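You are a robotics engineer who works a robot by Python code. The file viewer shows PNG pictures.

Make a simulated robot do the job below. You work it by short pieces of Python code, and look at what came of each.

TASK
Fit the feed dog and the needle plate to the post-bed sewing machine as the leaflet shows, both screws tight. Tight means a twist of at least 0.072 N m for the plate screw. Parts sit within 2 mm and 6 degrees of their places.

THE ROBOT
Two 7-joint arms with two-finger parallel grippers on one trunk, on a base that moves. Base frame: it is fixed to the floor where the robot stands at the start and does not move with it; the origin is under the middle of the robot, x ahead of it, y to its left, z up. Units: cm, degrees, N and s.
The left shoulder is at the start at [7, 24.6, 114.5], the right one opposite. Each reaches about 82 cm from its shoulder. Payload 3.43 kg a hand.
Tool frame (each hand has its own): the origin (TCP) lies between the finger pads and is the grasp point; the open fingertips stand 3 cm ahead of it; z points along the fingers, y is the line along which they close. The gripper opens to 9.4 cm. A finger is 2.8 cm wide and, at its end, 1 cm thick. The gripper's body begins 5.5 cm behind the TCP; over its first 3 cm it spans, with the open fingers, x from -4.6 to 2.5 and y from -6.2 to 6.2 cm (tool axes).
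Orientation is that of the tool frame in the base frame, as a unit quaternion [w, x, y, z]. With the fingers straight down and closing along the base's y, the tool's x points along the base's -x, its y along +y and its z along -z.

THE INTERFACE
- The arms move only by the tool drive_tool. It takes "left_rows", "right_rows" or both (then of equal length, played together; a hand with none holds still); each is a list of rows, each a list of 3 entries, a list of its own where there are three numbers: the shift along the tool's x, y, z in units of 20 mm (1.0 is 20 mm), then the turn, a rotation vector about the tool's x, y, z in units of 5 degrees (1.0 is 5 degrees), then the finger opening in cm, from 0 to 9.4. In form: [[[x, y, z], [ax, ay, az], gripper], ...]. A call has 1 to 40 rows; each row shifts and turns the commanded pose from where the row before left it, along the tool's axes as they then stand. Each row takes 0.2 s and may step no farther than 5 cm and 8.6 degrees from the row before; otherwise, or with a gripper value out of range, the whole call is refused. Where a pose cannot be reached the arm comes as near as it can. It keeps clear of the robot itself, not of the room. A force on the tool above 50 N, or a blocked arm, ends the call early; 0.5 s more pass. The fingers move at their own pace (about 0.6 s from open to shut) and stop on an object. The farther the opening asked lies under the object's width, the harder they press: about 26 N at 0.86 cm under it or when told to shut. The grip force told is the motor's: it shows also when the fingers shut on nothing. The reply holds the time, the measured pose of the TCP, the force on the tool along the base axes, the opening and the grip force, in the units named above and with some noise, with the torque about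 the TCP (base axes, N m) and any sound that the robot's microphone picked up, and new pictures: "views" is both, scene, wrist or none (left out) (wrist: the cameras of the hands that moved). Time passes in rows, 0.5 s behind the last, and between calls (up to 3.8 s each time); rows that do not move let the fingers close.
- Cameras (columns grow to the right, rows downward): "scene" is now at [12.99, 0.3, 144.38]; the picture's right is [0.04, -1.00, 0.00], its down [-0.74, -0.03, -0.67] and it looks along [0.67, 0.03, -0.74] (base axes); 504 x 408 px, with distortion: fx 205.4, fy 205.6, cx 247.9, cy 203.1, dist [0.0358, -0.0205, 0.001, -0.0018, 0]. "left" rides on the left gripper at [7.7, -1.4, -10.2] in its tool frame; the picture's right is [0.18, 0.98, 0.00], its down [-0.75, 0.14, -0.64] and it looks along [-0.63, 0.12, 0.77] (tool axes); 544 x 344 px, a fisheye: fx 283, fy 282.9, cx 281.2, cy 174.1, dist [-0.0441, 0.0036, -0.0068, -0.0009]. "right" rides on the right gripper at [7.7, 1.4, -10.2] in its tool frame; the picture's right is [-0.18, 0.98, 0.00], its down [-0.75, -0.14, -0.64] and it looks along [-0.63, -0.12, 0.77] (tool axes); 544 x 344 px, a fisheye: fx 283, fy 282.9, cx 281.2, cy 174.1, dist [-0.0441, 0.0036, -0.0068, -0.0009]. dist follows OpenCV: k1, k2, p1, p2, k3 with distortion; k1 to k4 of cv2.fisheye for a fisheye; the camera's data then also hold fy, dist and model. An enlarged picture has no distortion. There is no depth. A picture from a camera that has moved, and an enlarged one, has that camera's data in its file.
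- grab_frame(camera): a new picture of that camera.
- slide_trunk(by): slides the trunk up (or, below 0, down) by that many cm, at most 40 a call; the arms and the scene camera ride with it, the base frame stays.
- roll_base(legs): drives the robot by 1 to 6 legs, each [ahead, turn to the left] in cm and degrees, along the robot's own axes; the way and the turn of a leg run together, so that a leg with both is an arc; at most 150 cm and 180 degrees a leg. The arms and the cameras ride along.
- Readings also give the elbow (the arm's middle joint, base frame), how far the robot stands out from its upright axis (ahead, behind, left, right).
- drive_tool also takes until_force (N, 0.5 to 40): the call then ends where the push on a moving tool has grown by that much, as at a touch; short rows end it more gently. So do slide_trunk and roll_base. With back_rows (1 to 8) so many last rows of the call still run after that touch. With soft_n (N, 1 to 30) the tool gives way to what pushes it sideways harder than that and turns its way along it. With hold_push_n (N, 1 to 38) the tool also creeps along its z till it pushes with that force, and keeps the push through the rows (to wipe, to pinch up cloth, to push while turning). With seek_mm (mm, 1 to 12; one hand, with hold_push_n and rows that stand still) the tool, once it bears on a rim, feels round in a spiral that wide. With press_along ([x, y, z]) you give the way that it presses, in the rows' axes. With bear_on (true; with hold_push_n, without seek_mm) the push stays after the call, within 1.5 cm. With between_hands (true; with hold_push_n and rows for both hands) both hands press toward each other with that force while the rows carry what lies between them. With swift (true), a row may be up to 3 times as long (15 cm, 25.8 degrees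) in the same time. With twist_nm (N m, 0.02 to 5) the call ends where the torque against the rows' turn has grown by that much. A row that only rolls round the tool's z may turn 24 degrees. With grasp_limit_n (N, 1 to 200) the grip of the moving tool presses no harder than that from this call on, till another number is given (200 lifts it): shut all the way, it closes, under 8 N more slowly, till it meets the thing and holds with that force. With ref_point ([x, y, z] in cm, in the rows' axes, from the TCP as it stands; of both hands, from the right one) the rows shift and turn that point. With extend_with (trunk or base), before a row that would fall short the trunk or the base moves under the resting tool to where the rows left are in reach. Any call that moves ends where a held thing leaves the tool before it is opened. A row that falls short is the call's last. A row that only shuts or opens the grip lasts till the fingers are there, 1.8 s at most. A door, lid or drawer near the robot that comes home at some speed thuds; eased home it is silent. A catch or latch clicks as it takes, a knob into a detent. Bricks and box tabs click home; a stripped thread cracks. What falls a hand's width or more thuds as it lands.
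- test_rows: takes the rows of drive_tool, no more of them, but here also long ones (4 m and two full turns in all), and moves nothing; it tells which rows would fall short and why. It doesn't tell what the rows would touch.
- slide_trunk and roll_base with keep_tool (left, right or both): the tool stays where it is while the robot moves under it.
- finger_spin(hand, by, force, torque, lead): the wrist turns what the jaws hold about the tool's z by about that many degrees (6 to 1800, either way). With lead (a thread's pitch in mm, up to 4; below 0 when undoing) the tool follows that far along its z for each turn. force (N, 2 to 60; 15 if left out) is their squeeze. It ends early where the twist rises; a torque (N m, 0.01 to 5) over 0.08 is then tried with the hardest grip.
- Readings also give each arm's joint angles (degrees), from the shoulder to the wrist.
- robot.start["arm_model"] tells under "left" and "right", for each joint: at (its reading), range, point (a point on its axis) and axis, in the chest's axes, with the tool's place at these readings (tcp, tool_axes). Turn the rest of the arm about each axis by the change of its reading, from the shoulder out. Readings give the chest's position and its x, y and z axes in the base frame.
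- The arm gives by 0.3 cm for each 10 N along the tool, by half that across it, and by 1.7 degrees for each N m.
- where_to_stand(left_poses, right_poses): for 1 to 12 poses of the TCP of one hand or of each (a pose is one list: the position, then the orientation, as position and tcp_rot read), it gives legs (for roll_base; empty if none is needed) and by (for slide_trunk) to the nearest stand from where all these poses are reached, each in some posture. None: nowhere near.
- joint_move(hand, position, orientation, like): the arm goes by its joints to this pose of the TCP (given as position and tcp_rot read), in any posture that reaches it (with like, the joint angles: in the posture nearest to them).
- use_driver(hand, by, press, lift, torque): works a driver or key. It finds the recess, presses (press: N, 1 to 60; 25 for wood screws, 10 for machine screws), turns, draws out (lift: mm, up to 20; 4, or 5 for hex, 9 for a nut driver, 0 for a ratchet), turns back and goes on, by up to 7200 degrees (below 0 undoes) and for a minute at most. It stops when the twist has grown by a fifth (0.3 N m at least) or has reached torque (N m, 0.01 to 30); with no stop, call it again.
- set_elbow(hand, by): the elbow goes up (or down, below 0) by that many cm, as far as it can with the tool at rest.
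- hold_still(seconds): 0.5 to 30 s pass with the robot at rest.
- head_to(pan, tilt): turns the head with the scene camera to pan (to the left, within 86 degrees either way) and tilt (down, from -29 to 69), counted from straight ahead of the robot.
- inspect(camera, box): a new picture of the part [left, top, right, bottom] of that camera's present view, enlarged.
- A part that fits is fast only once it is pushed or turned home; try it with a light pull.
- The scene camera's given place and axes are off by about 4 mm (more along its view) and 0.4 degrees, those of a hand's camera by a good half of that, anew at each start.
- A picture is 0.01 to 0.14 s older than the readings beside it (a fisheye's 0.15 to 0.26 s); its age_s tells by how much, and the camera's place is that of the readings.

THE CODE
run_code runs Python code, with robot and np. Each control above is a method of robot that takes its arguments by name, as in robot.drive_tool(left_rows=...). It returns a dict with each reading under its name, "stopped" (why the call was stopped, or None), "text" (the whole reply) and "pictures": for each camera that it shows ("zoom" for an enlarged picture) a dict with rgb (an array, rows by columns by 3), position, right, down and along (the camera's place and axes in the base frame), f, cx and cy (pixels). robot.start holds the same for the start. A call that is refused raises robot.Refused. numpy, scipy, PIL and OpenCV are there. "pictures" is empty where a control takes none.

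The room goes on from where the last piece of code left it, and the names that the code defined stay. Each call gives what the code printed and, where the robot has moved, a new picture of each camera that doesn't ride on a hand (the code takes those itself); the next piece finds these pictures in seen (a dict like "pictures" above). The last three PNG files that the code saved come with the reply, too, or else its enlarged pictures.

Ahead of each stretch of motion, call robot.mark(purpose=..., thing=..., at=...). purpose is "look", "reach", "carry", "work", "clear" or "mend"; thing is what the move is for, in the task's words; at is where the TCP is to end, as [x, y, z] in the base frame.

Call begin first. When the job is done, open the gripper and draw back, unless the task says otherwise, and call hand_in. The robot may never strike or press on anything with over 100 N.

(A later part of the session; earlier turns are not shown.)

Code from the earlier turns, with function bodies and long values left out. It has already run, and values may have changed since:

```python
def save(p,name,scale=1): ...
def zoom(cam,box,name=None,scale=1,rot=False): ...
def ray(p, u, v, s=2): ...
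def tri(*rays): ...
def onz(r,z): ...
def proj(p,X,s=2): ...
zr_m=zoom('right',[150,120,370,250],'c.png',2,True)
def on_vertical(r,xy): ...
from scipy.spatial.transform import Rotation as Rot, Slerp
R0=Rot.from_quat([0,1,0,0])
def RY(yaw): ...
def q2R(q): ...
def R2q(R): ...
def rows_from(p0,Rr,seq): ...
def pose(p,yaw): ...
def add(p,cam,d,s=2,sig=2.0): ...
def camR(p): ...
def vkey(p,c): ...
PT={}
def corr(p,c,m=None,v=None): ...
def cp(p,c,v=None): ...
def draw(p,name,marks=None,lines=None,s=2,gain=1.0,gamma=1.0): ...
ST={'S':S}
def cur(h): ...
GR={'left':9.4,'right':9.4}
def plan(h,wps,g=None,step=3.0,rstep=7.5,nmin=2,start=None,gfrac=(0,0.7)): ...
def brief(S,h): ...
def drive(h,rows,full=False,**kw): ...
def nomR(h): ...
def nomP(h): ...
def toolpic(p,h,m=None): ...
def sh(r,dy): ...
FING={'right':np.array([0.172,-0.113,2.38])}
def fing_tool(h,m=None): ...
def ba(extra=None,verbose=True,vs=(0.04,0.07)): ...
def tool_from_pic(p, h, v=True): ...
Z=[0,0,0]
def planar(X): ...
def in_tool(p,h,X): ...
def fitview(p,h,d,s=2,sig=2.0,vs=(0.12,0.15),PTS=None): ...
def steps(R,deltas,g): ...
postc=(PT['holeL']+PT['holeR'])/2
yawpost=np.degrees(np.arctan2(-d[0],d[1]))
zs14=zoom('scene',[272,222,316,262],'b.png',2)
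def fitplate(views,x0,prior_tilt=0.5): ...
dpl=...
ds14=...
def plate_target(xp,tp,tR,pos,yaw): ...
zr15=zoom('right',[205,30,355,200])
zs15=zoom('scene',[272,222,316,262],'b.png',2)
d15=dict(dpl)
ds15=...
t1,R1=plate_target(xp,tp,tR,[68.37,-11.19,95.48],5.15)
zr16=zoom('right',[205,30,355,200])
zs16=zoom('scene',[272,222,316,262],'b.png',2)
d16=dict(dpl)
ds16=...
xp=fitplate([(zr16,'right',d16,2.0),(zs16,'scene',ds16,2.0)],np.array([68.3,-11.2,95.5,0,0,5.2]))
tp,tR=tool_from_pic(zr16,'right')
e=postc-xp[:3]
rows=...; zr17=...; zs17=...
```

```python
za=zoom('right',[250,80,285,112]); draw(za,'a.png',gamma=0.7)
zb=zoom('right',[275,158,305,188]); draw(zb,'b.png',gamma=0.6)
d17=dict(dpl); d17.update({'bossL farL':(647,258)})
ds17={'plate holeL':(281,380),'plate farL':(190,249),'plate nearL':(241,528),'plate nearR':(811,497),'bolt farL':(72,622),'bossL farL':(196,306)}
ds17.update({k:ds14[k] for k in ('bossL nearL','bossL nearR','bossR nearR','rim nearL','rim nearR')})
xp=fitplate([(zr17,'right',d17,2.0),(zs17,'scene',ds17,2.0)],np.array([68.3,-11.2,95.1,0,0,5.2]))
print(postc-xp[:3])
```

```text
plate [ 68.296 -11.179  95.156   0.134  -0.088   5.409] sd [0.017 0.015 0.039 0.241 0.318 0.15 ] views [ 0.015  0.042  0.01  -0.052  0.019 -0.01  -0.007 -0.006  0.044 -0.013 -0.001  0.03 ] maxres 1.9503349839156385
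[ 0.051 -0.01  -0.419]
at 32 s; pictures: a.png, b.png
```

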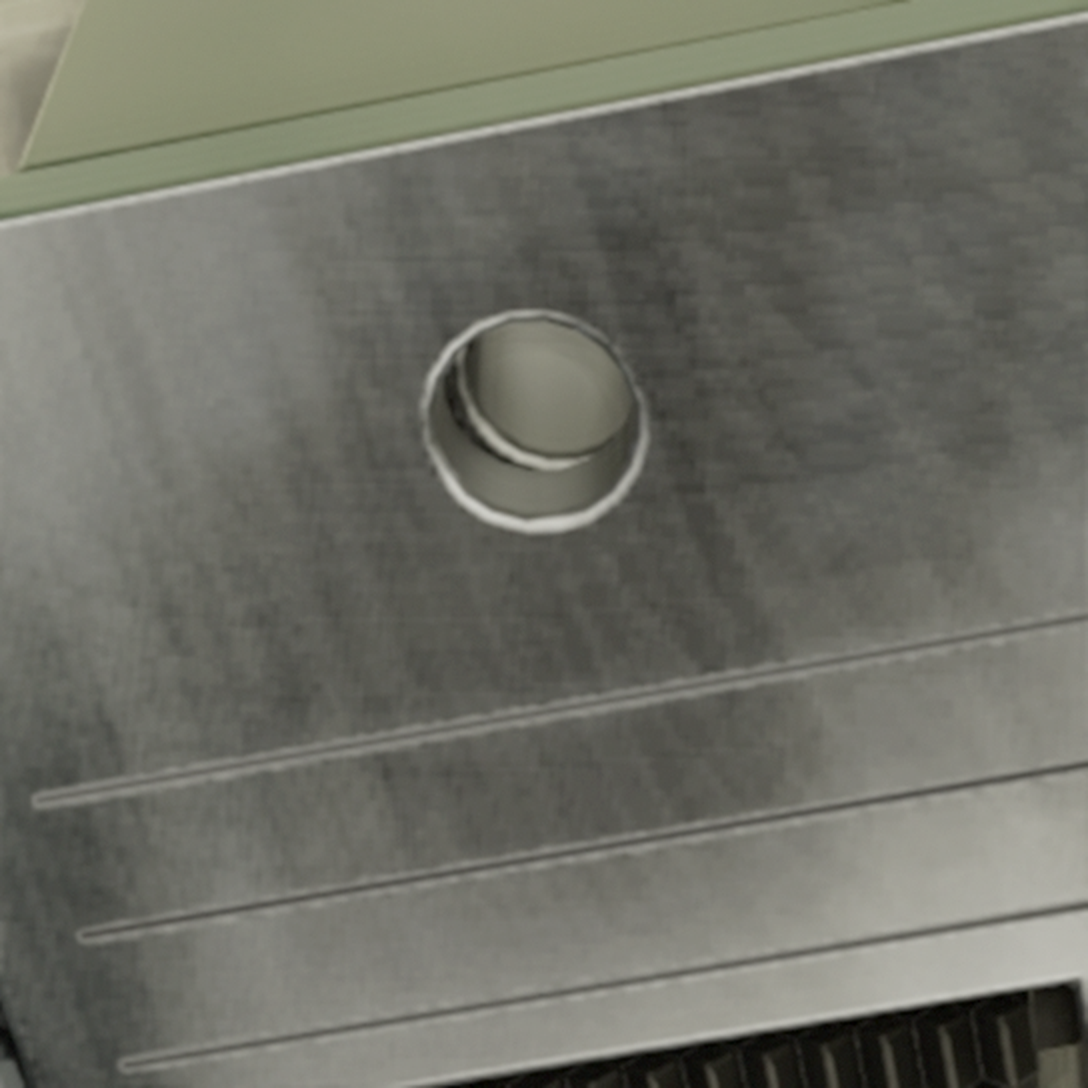

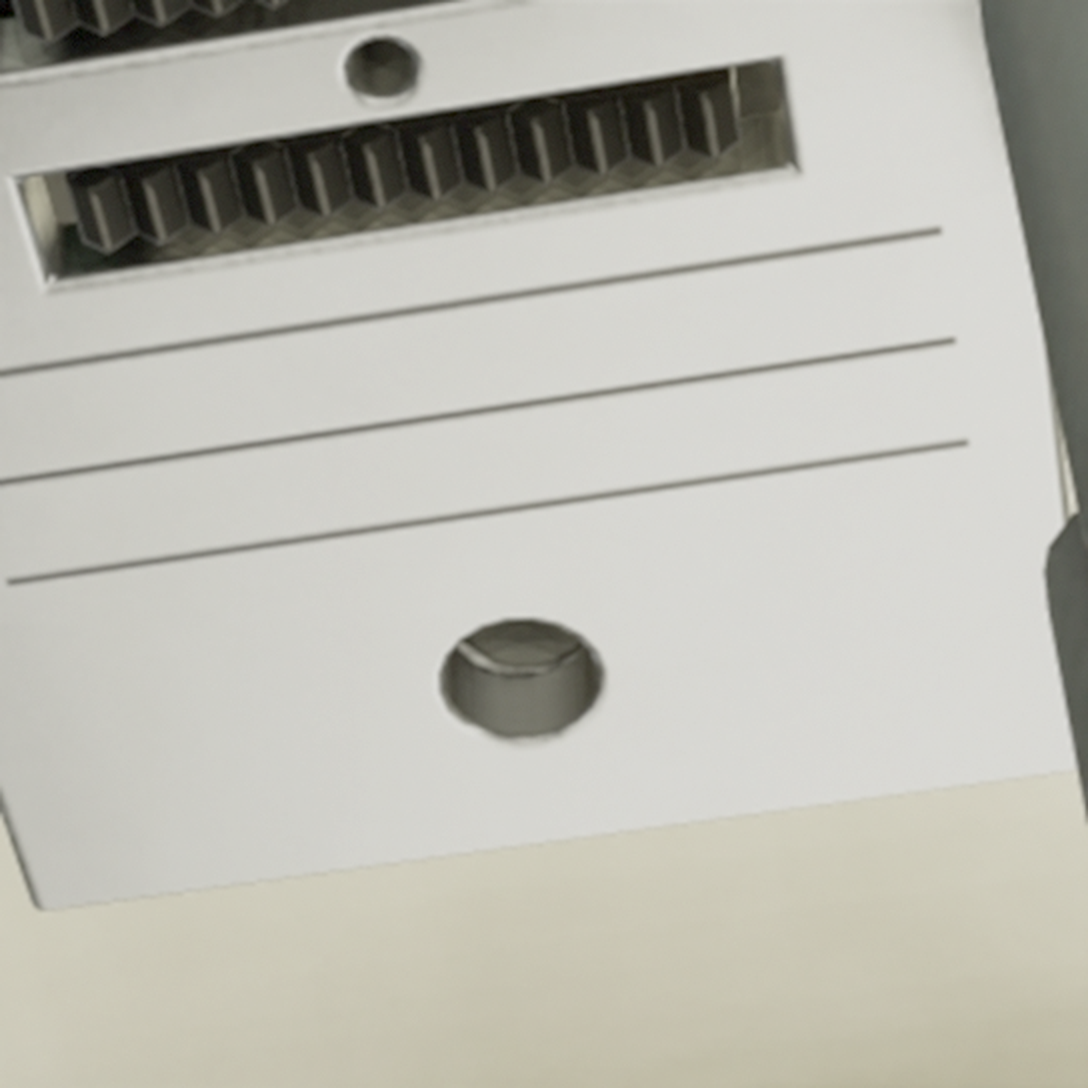

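```python
tp,tR=tool_from_pic(zr17,'right')
robot.mark(purpose='clear',thing='needle plate',at=[68.3,-11.2,101.0])
rows=steps(tR,[[0.04,0,-0.08],[0,0,0]],3.6)+[[Z,Z,4.4],[Z,Z,5.0],[Z,Z,5.6]]+steps(tR,[[0,0,0.5],[0,0,1.2],[0,0,1.8]],6.2)
S=drive('right',rows)
zr18=zoom('right',[225,35,335,165]); draw(zr18,'a.png',gamma=0.9)
zs18=zoom('scene',[272,222,316,262],'b.png',2)
```

```text
right t 34.8 pos [68.43, -11.13, 100.84] rpy [  0.15  -0.17 -84.57] F [0.5, 0.4, 0.2] T [0.01, 0.01, -0.04] w 6.25 gf 0.0 stopped None J [124.1, 36.3, 62.2, 111.4, 86.8, 89.9, -56.5] chest [23.95, 0.04, 114.19]
  > right joints allow a turn about the tool's z of: [230.0, -110.0]
at 35 s; pictures: scene, a.png, b.png
```

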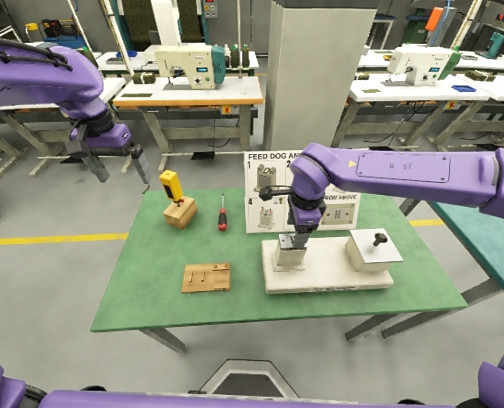

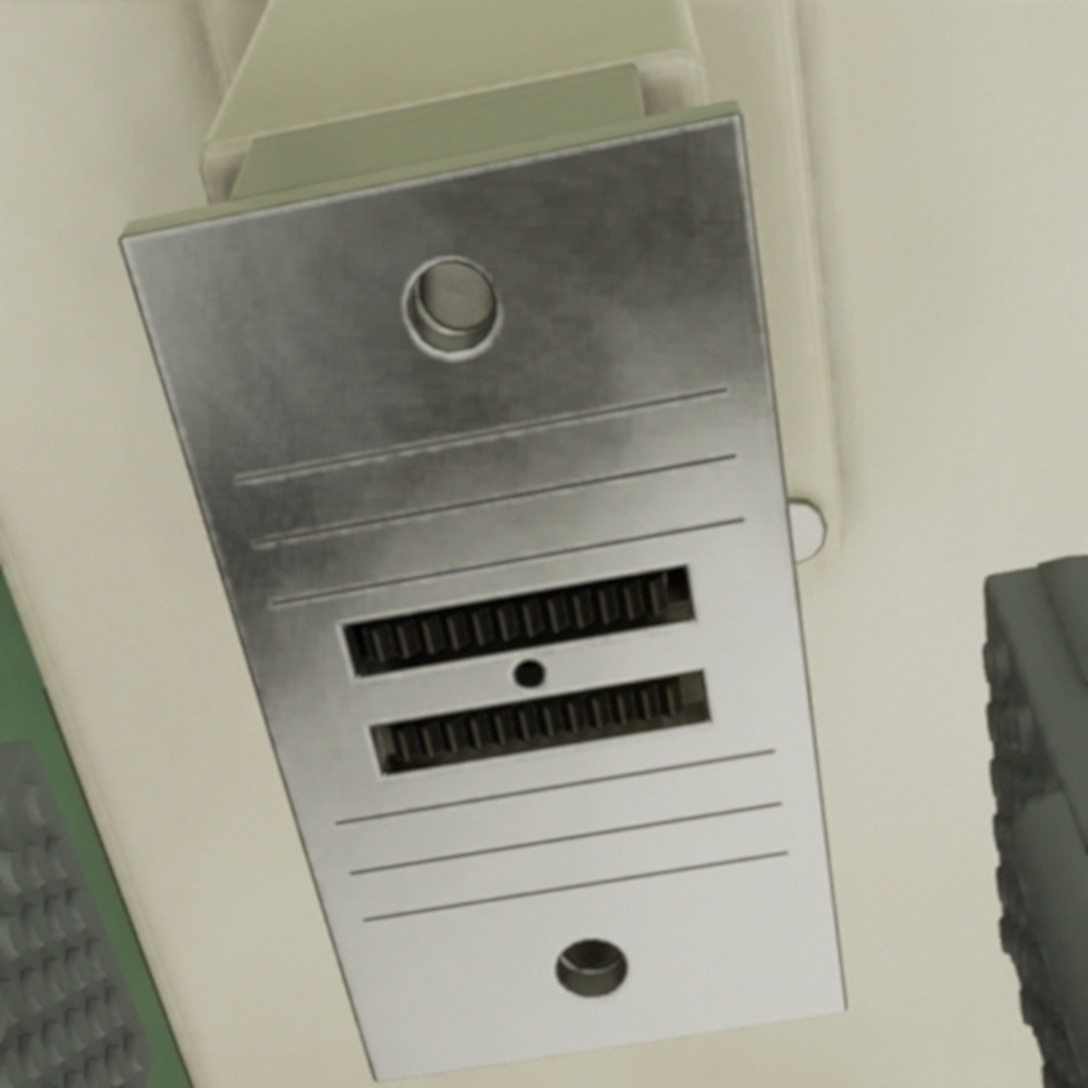

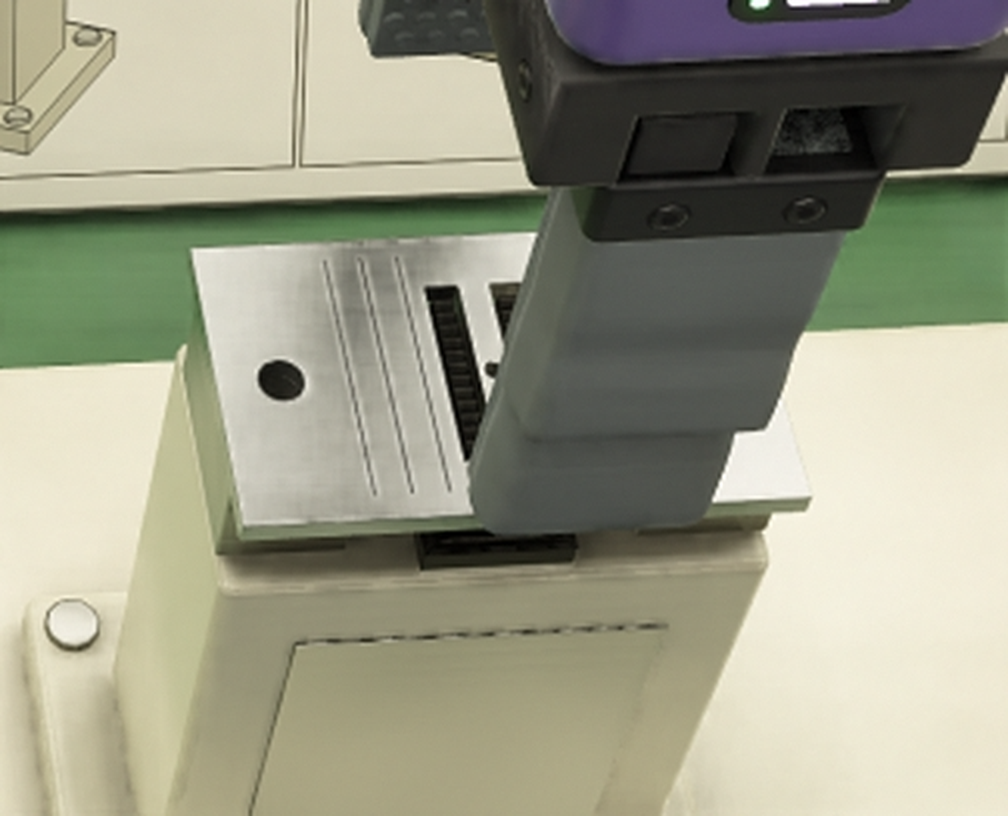

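```python
zlf1=zoom('left',[150,82,215,150]); zlf2=zoom('left',[345,110,410,178])
draw(zlf1,'a.png',gamma=0.8); draw(zlf2,'b.png',gamma=0.8)
for n in ('drv top','blk hole','blk top nearL','blk top nearR','blk top farR','pad TL','pad TR','pad BL','pad BR'): print(n,PT[n])
d=PT['pad TL']-PT['pad TR']+PT['pad BL']-PT['pad BR']; print('pad yaw',np.degrees(np.arctan2(-d[0],d[1])))
d=PT['blk top nearL']-PT['blk top nearR']; print('blk yaw',np.degrees(np.arctan2(-d[0],d[1])))
dt=PT['drv top']
def both(lw,rw,lg,rg,step=3.0):
    a=plan('left',lw,g=lg,step=step); b=plan('right',rw,g=rg,step=step); n=max(len(a),len(b))
    return plan('left',lw,g=lg,step=step,nmin=n),plan('right',rw,g=rg,step=step,nmin=n)
lr,rr=both([((83,29.5,110.5),RY(-12)),((dt[0],dt[1],106.0),RY(-20))],[((66.5,-14,106),RY(-72)),((54,-35,112),RY(0))],6.4,6.2)
print(len(lr),len(rr),robot.test_rows(left_rows=lr,right_rows=rr)['text'])
```

```text
drv top [ 88.441  28.414 100.511]
blk hole [88.47  28.574 84.882]
blk top nearL [84.761 33.619 84.855]
blk top nearR [82.384 27.049 84.864]
blk top farR [92.207 23.518 84.869]
pad TL [86.898 30.366 97.517]
pad TR [86.004 27.933 97.514]
pad BL [86.987 30.429 91.012]
pad BR [86.046 27.991 91.076]
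pad yaw -20.633245481321357
blk yaw -19.888894196666556
14 14 right hand would fall short: row 12, 13, 14 (row 12: joint 1, 7 at its end (1 is at the shoulder); short by 1.5 cm and 4.0 degrees; another posture of the arm reaches the last pose; with extend_with the robot looks for a place from which the rows are in reach)
at 35 s; pictures: scene, a.png, b.png
```

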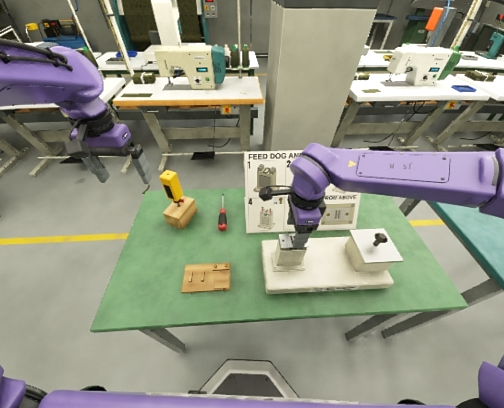

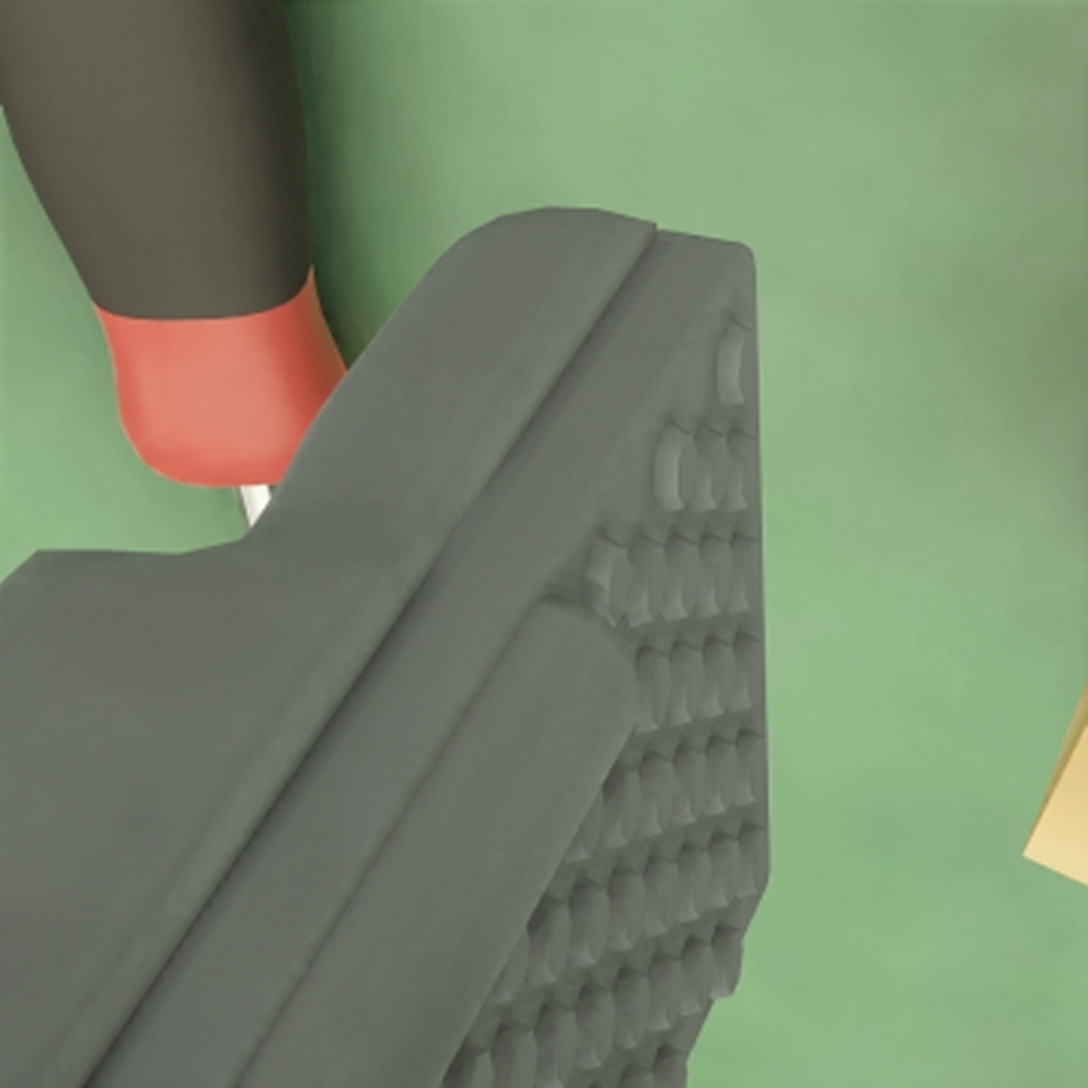

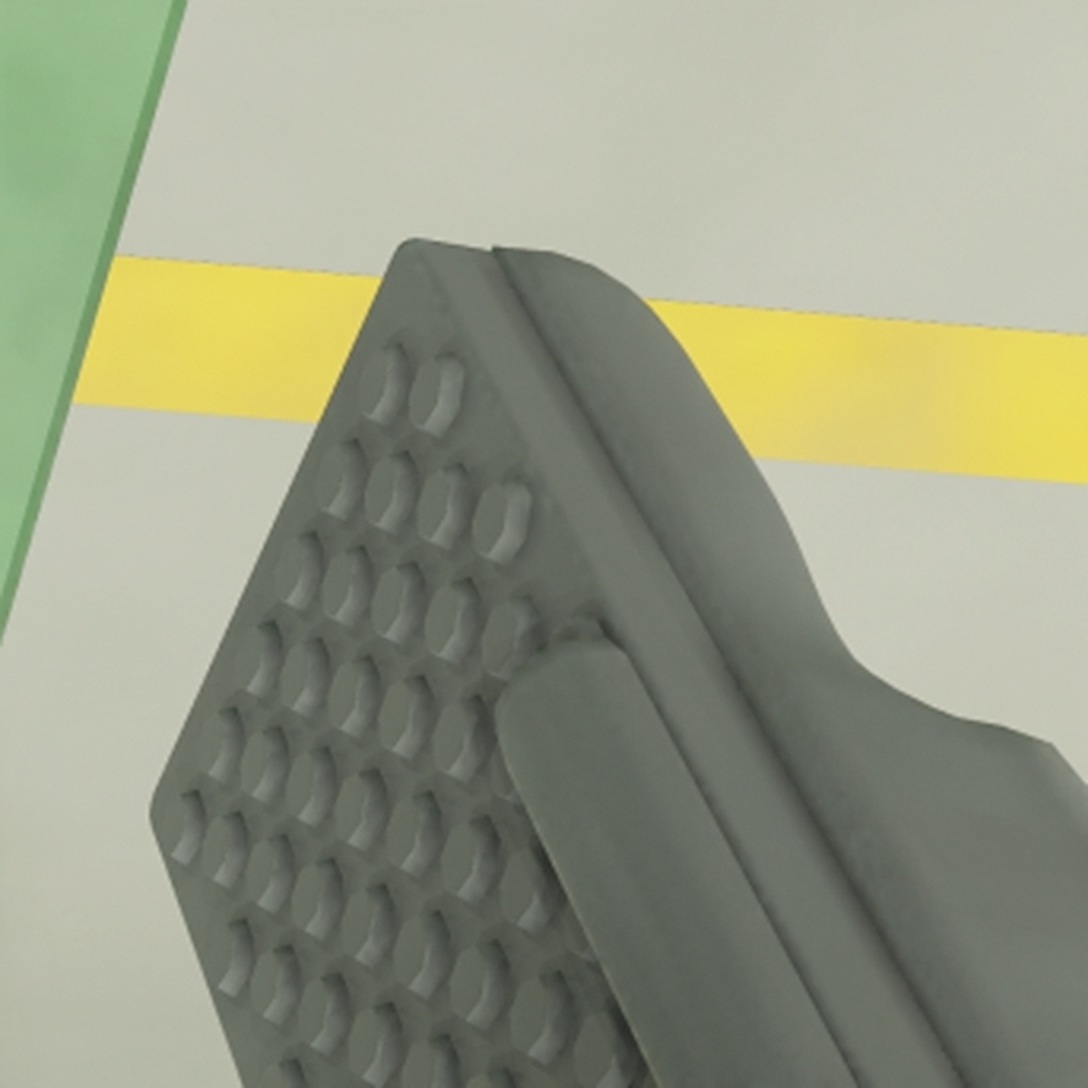

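```python
for p,y in (((58,-35,108),-10),((58,-35,108),-20),((57,-34,106),-8),((60,-36,108),-12)):
    lr,rr=both([((83,29.5,110.5),RY(-12)),((dt[0],dt[1],106.0),RY(-20))],[((66.8,-14,105),RY(-72)),(p,RY(y))],6.4,6.2)
    R=RY(y); o=np.array(p)+R.apply(nomP('right')); d=(R.as_matrix()@nomR('right')).T@(postc-o); th=np.arctan2(np.hypot(d[0],d[1]),d[2]); rr_=283*th*(1-0.0441*th**2)
    print(p,y,len(lr),robot.test_rows(left_rows=lr,right_rows=rr)['text'],np.array([281,174])+rr_*d[:2]/np.hypot(d[0],d[1]))
for k in ('knob',):
    pass
print('knob',onz(ray(cp(zr_m,'right'),1087-822,1087-316),97))
```

```text
(58, -35, 108) -10 12 right hand would fall short: row 11, 12 (row 11: joint 1, 7 at its end (1 is at the shoulder); short by 0.8 cm and 2.0 degrees; another posture of the arm reaches the last pose; with extend_with the robot looks for a place from which the rows are in reach) [503.159 104.943]
(58, -35, 108) -20 11 every row is in reach [512.331  70.467]
(57, -34, 106) -8 12 right hand would fall short: row 11 (row 11: joint 7 at its end (1 is at the shoulder); short by 0.6 cm and 1.0 degrees; another posture of the arm reaches the last pose; with extend_with the robot looks for a place from which the rows are in reach) [503.133 129.003]
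(60, -36, 108) -12 12 right hand would fall short: row 11, 12 (row 11: joint 1, 7 at its end (1 is at the shoulder); short by 0.4 cm and 1.0 degrees; another posture of the arm reaches the last pose; with extend_with the robot looks for a place from which the rows are in reach) [511.225  81.724]
knob [ 68.255 -34.657  97.   ]
at 35 s; pictures: scene
```

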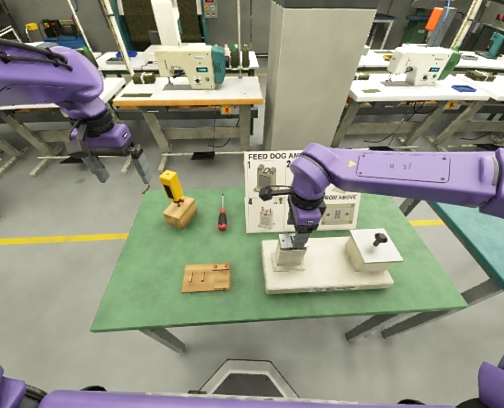

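```python
lr,rr=both([((83,29.5,110.5),RY(-12)),((dt[0],dt[1],106.0),RY(-20.2))],[((66.8,-14,105),RY(-72)),((56,-33,107),RY(-21))],6.4,6.2)
t=robot.test_rows(left_rows=lr,right_rows=rr)['text']; print(t)
if t.startswith('every'):
    robot.mark(purpose='reach',thing='electric screwdriver',at=[88.4,28.4,96.5])
    S=robot.drive_tool(left_rows=lr,right_rows=rr); ST['S']=S; GR.update(left=6.4,right=6.2); brief(S,'left'); brief(S,'right')
    r=robot.grab_frame(camera='right'); save(r['pictures']['right'],'b.png',2)
    zl20=zoom('left',[185,20,375,210]); draw(zl20,'a.png',gamma=0.9)
```

```text
every row is in reach
left t 37.7 pos [88.57, 28.42, 106.07] rpy [  0.11   0.02 -20.04] F [0.7, -1.0, 0.9] T [0.04, -0.01, 0.03] w 6.47 gf 0.0 stopped None J [128.0, 2.2, -3.8, 51.3, 28.7, -91.5, 2.8] chest [23.8, -0.08, 114.48]
right t 37.7 pos [55.69, -32.88, 106.85] rpy [ -0.02   0.11 -21.2 ] F [0.4, 0.4, -0.6] T [-0.02, 0.01, 0.04] w 6.25 gf 0.1 stopped None J [150.6, 94.4, 55.0, 137.1, 51.2, 142.2, -167.4] chest [23.8, -0.08, 114.48]
at 38 s; pictures: scene, b.png, a.png
```

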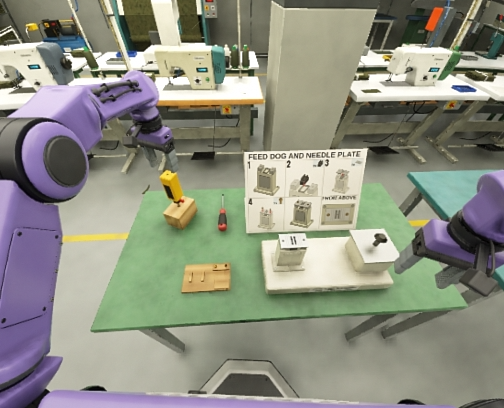

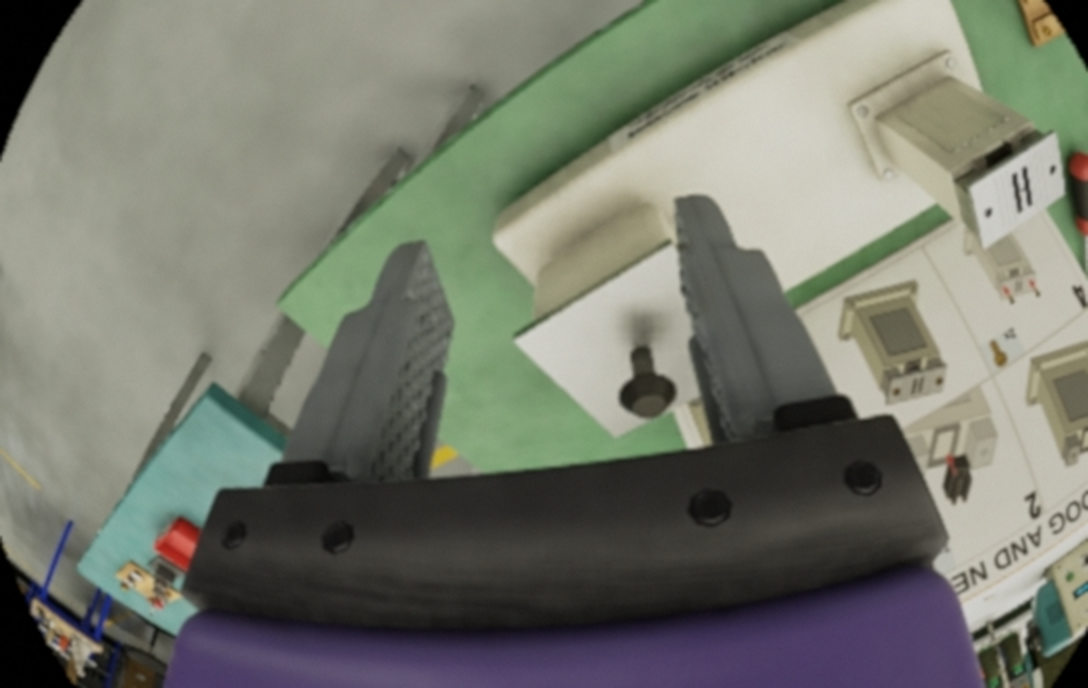

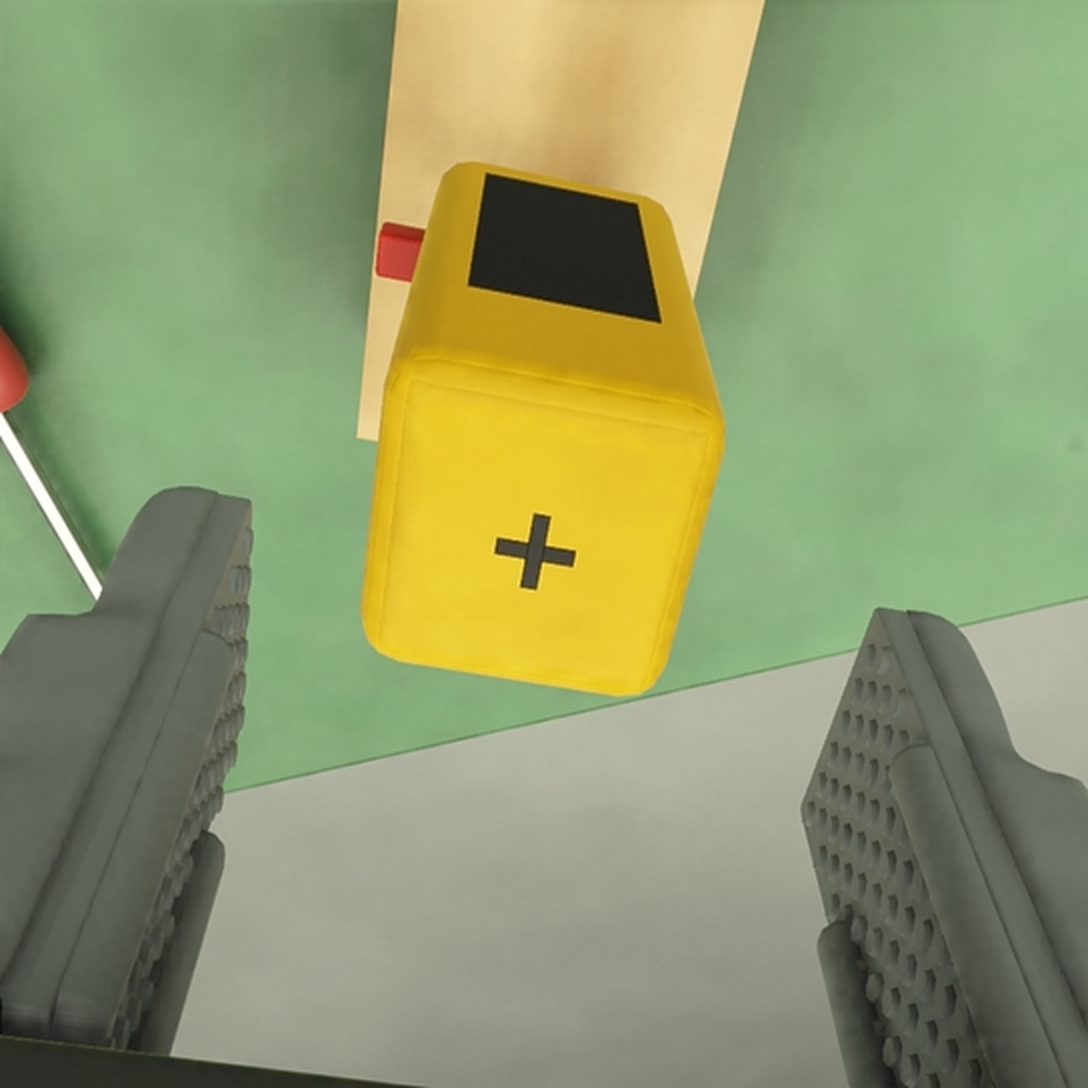

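```python
zl20a=zoom('left',[195,85,255,150]); zl20b=zoom('left',[315,105,375,170])
draw(zl20a,'a.png',gamma=0.8); draw(zl20b,'b.png',gamma=0.8)
zs20=zoom('scene',[150,162,205,232],'c.png',2)
```

```text
at 38 s; pictures: a.png, b.png, c.png
```

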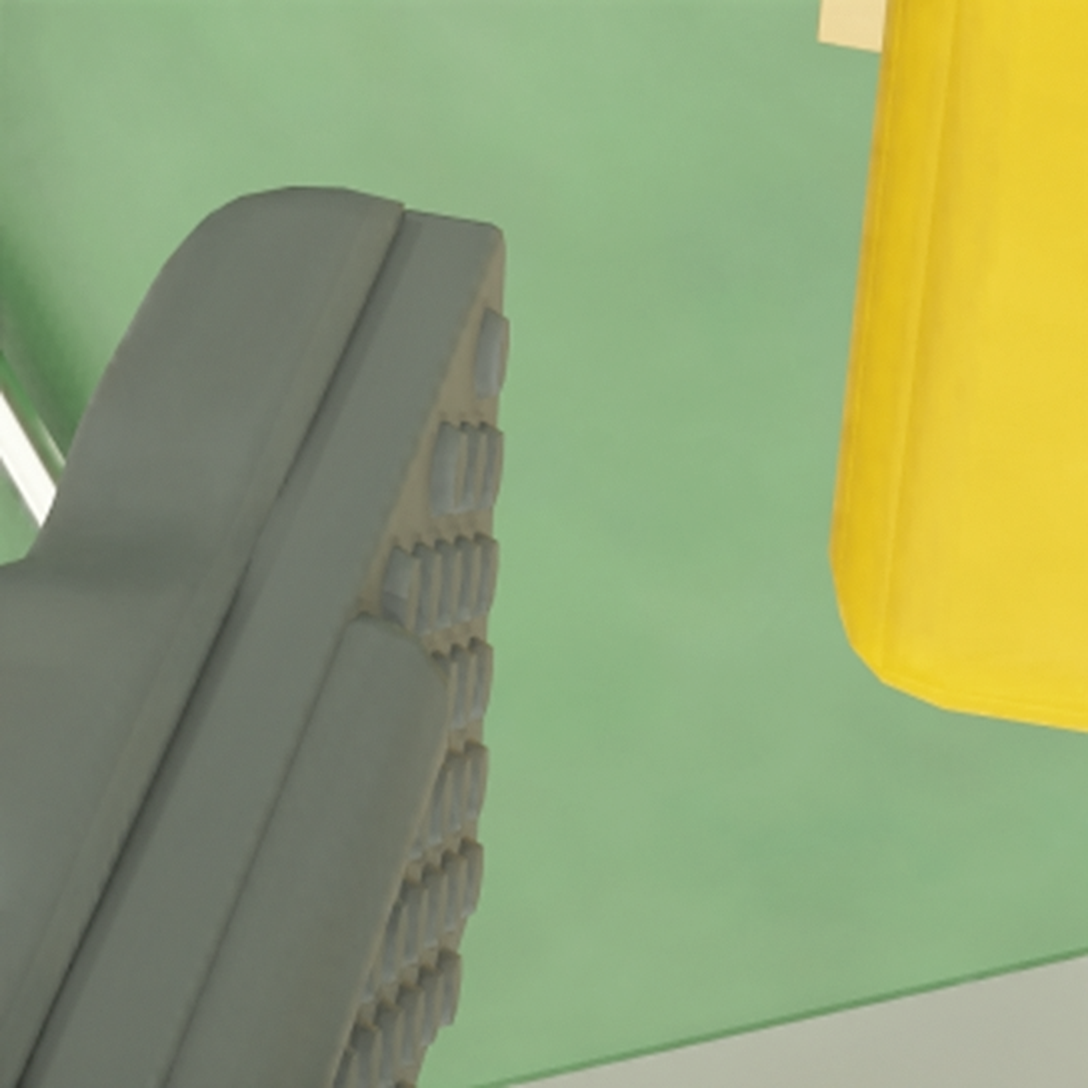

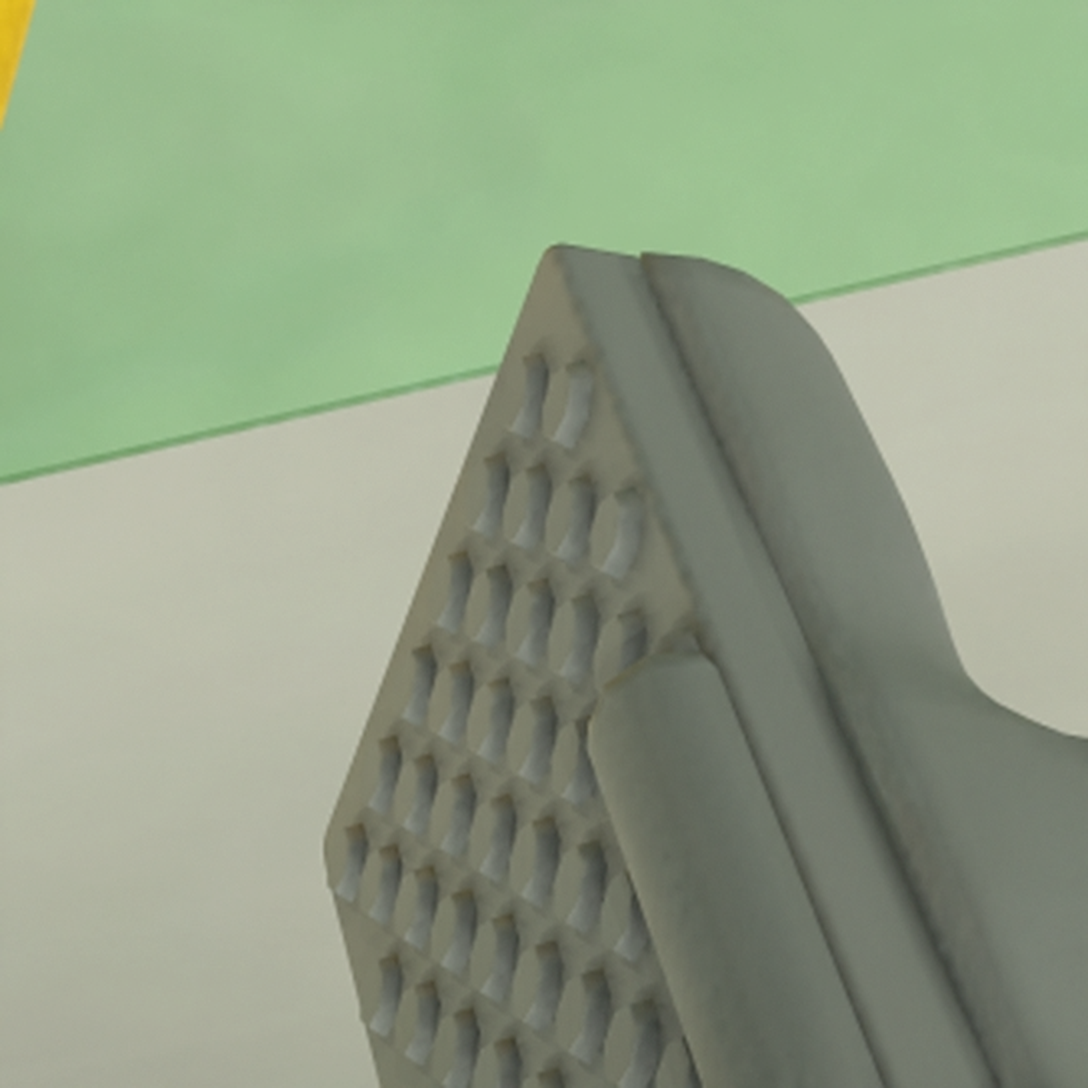

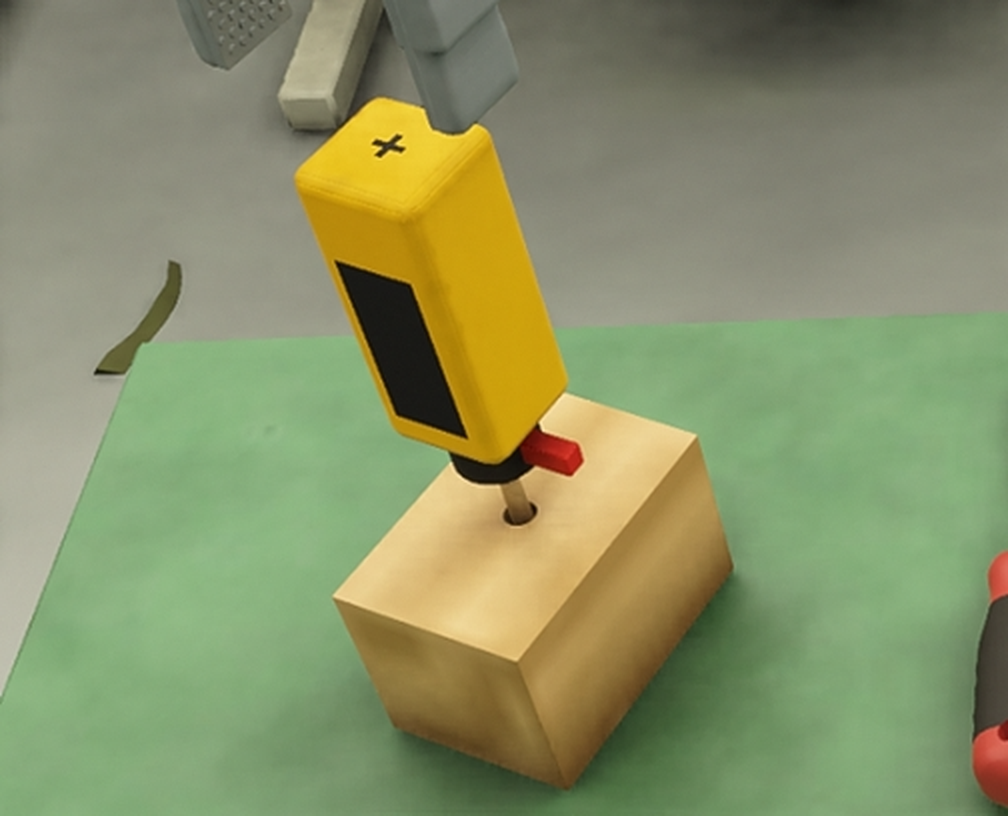

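```python
m0=np.zeros(6)
A=tri(sh(ray(toolpic(zlf1,'left',m0),754,246),-4.705-.085),sh(ray(toolpic(zl20a,'left',m0),504,226),-3.235-.085),sh(ray(toolpic(zlf2,'left',m0),402,236),4.705+.085),sh(ray(toolpic(zl20b,'left',m0),548,241),3.235+.085))
Bf=tri(sh(ray(toolpic(zlf1,'left',m0),769,885),-4.705-.085),sh(ray(toolpic(zlf2,'left',m0),147,815),4.705+.085),sh(ray(toolpic(zl20b,'left',m0),321,851),3.235+.085))
print(A,Bf)
FING['left']=np.array([(A[0][0]+Bf[0][0])/2,A[0][1],A[0][2]])
add(zl20,'left',{'drv top':(535,552),'pad TL':(662,323),'pad TR':(468,285),'pad BL':(638,204),'pad BR':(486,174),'blk top farR':(357,437)})
add(zs20,'scene',{'drv top':(388,146),'pad TL':(335,261),'pad TR':(410,284),'pad BL':(396,414),'pad BR':(467,439),'blk hole':(520,514),'blk top nearL':(332,598),'blk top nearR':(517,662),'blk top farR':(696,436),'blk bot nearR':(567,789),'blk bot farR':(734,567)})
ba(extra=planar,verbose=False,vs=(0.09,0.12))
for n in ('drv top','blk hole','pad TL','pad TR','pad BL','pad BR','screwL','screwR','holeL','holeR'): print(n,PT[n])
d=PT['pad TL']-PT['pad TR']+PT['pad BL']-PT['pad BR']; print('pad yaw',np.degrees(np.arctan2(-d[0],d[1])))
ax=PT['pad TL']+PT['pad TR']-PT['pad BL']-PT['pad BR']; print(ax/np.linalg.norm(ax),(PT['drv top']-PT['blk hole'])/15.6)
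tp,tR=tool_from_pic(zl20,'left'); print(tp,(tR*R0.inv()).as_euler('xyz',degrees=True))
```

```text
(array([ 1.441, -0.051,  2.969]), [0.012, 0.009, 0.014, 0.015]) (array([-1.312, -0.045,  2.953]), [0.017, 0.014, 0.009])
scene [-0.098 -0.285  0.207 -0.083  0.105 -0.095] sd [0.124 0.136 0.134 0.111 0.113 0.104]
left [-0.022  0.09   0.093  0.159  0.253  0.123] sd [0.042 0.091 0.106 0.115 0.116 0.113]
right [ 0.086 -0.165  0.425  0.031  0.19  -0.072] sd [0.035 0.087 0.102 0.096 0.094 0.093]
rms 0.43356917651173515 view rms [0.037 0.066 0.04  0.039 0.041 0.048] fing {'right': array([ 0.011, -0.009,  2.816]), 'left': array([-0.017,  0.015,  3.004])}
drv top [ 88.341  28.368 100.598]
blk hole [88.386 28.532 84.97 ]
pad TL [86.815 30.327 97.589]
pad TR [85.92  27.891 97.596]
pad BL [86.853 30.374 91.152]
pad BR [85.953 27.941 91.178]
screwL [66.909 11.986 80.419]
screwR [67.222  8.598 80.419]
holeL [68.072 -8.302 94.78 ]
holeR [ 68.603 -14.07   94.779]
pad yaw -20.235508555698846
[-0.006 -0.008  1.   ] [-0.003 -0.011  1.002]
[ 88.536  28.467 106.083] [  0.147   0.032 -20.006]
at 38 s; pictures: none, as the robot has not moved
```

```python
rows=plan('left',[((88.36,28.41,96.4),RY(-20.2))],g=5.6,step=2.2,start=(tp,tR))
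S=drive('left',rows)
zl21=zoom('left',[195,10,365,190]); draw(zl21,'a.png',gamma=0.9)
zs21=zoom('scene',[150,162,205,232],'c.png',2)
```

```text
left t 39.5 pos [88.28, 28.31, 96.42] rpy [ -0.06   0.34 -20.39] F [-1.2, -0.4, 0.2] T [-0.03, 0.03, 0.01] w 5.55 gf 0.1 stopped None J [121.6, 1.8, -4.3, 56.9, 24.4, -76.6, -3.7] chest [23.8, -0.08, 114.48]
  > left joints allow a turn about the tool's z of: [200.0, -190.0]
at 40 s; pictures: scene, a.png, c.png
```

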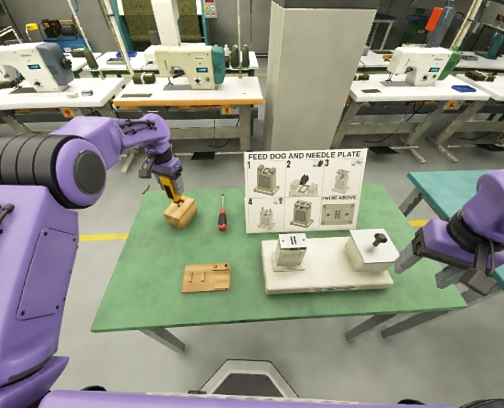

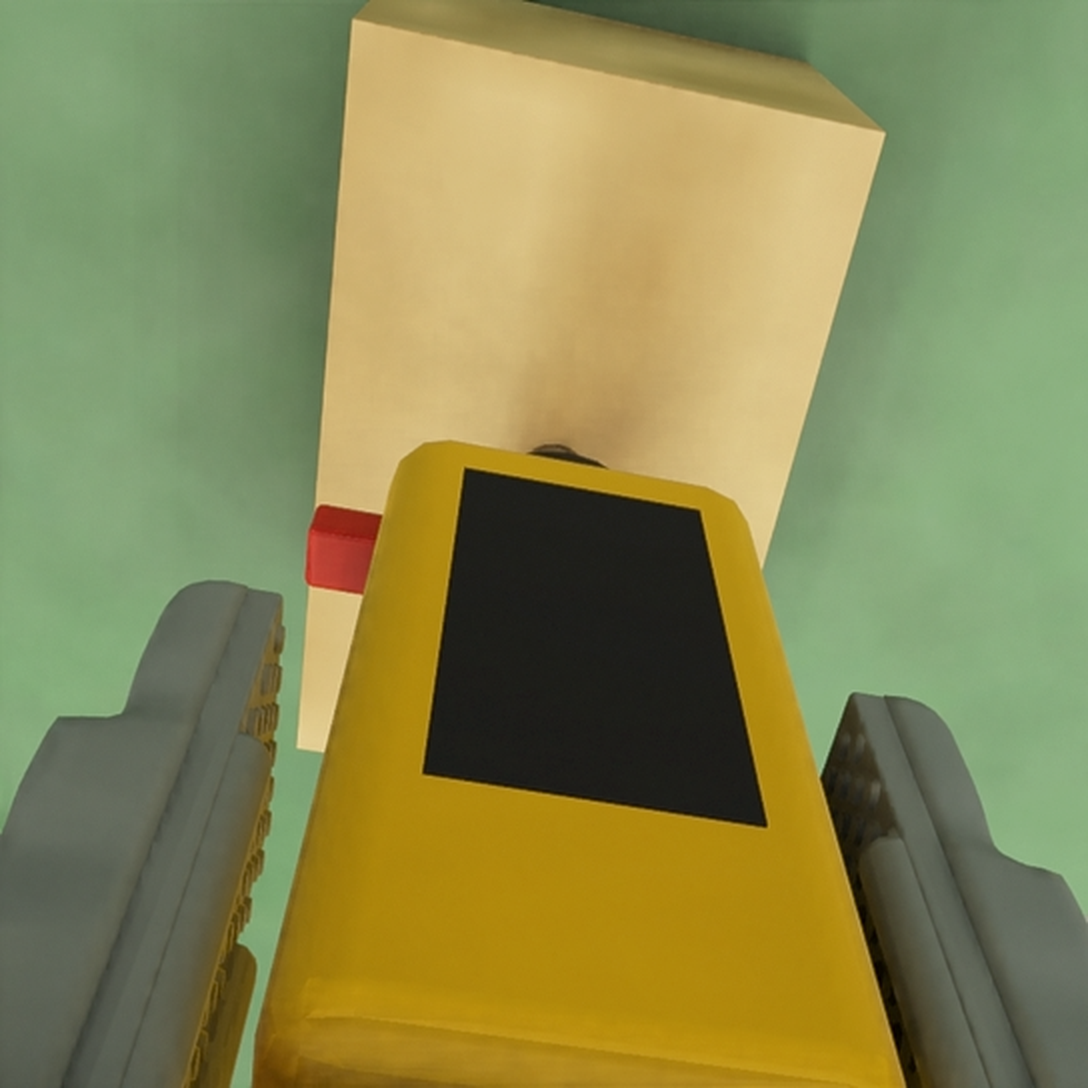

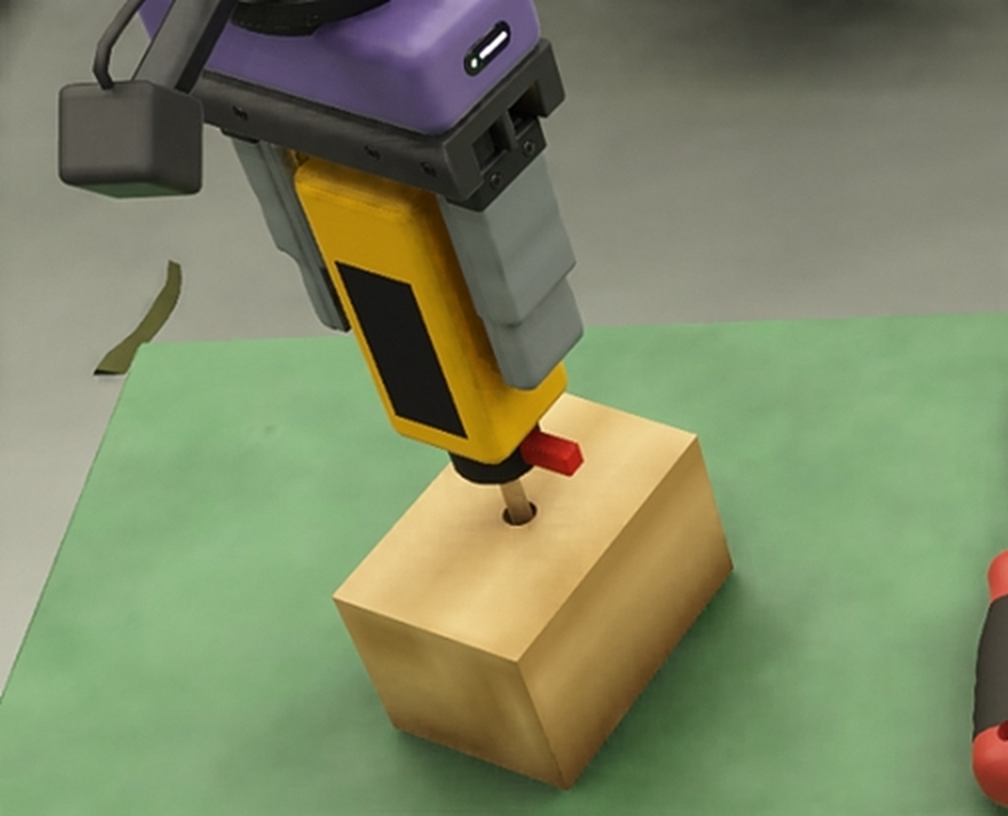

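```python
d21={'pad TL':(768,828),'pad TR':(422,773),'pad BL':(700,511),'pad BR':(465,468),'blk top nearR':(352,19),'blk top nearL':(886,132),'blk top farR':(297,748)}
add(zl21,'left',d21)
ba(extra=planar,verbose=False,vs=(0.09,0.12))
tp,tR=tool_from_pic(zl21,'left'); print(tp,(tR*R0.inv()).as_euler('xyz',degrees=True))
for n in ('drv top','blk hole'): print(n,PT[n],tR.inv().apply(PT[n]-tp))
```

```text
scene [-0.095 -0.281  0.195 -0.067  0.095 -0.106] sd [0.124 0.136 0.133 0.11  0.112 0.103]
left [-0.027  0.079  0.103  0.154  0.262  0.116] sd [0.041 0.089 0.106 0.108 0.113 0.11 ]
right [ 0.085 -0.158  0.41   0.021  0.201 -0.081] sd [0.035 0.086 0.1   0.096 0.093 0.091]
rms 0.42965189646322105 view rms [0.041 0.066 0.039 0.039 0.04  0.047] fing {'right': array([ 0.013, -0.007,  2.799]), 'left': array([-0.017,  0.012,  3.018])}
[88.363 28.417 96.449] [  0.034   0.295 -20.284]
drv top [ 88.331  28.38  100.621] [ 0.039 -0.043 -4.172]
blk hole [88.381 28.543 84.997] [-0.032  0.118 11.452]
at 40 s; pictures: none, as the robot has not moved
```

```python
S=drive('left',[[Z,Z,4.2],[Z,Z,0],[Z,Z,0]])
S_grip=S; tp_grip,tR_grip=tp,tR
zl22=zoom('left',[195,10,365,190]); draw(zl22,'b.png',gamma=0.9)
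robot.mark(purpose='carry',thing='electric screwdriver',at=[66.9,12.0,98.0])
S=drive('left',steps(tR,[[0,0,0.4],[0,0,1.0],[0,0,1.6],[0,0,2.0],[0,0,2.0],[0,0,1.5]],0),until_force=15)
zl23=zoom('left',[245,35,315,105]); draw(zl23,'a.png',gamma=0.9)
zs23=zoom('scene',[155,165,200,215],'c.png',2)
```

```text
left t 40.5 pos [88.31, 28.35, 96.41] rpy [ -0.25   0.07 -20.28] F [0.4, 0.5, 0.7] T [0.04, -0.03, 0.0] w 4.65 gf 25.6 stopped None J [121.5, 1.9, -4.2, 56.8, 24.5, -76.6, -3.8] chest [23.8, -0.09, 114.48]
  > left joints allow a turn about the tool's z of: [200.0, -190.0]
left t 44.5 pos [88.53, 28.37, 104.92] rpy [ -0.36   0.05 -20.28] F [0.8, -0.2, -3.4] T [0.02, 0.0, 0.01] w 4.62 gf 25.5 stopped None J [127.7, 2.6, -3.0, 52.8, 27.3, -89.4, 2.0] chest [23.84, -0.07, 114.48]
  > left joints allow a turn about the tool's z of: [200.0, -180.0]
at 44 s; pictures: scene, b.png, a.png, c.png
```

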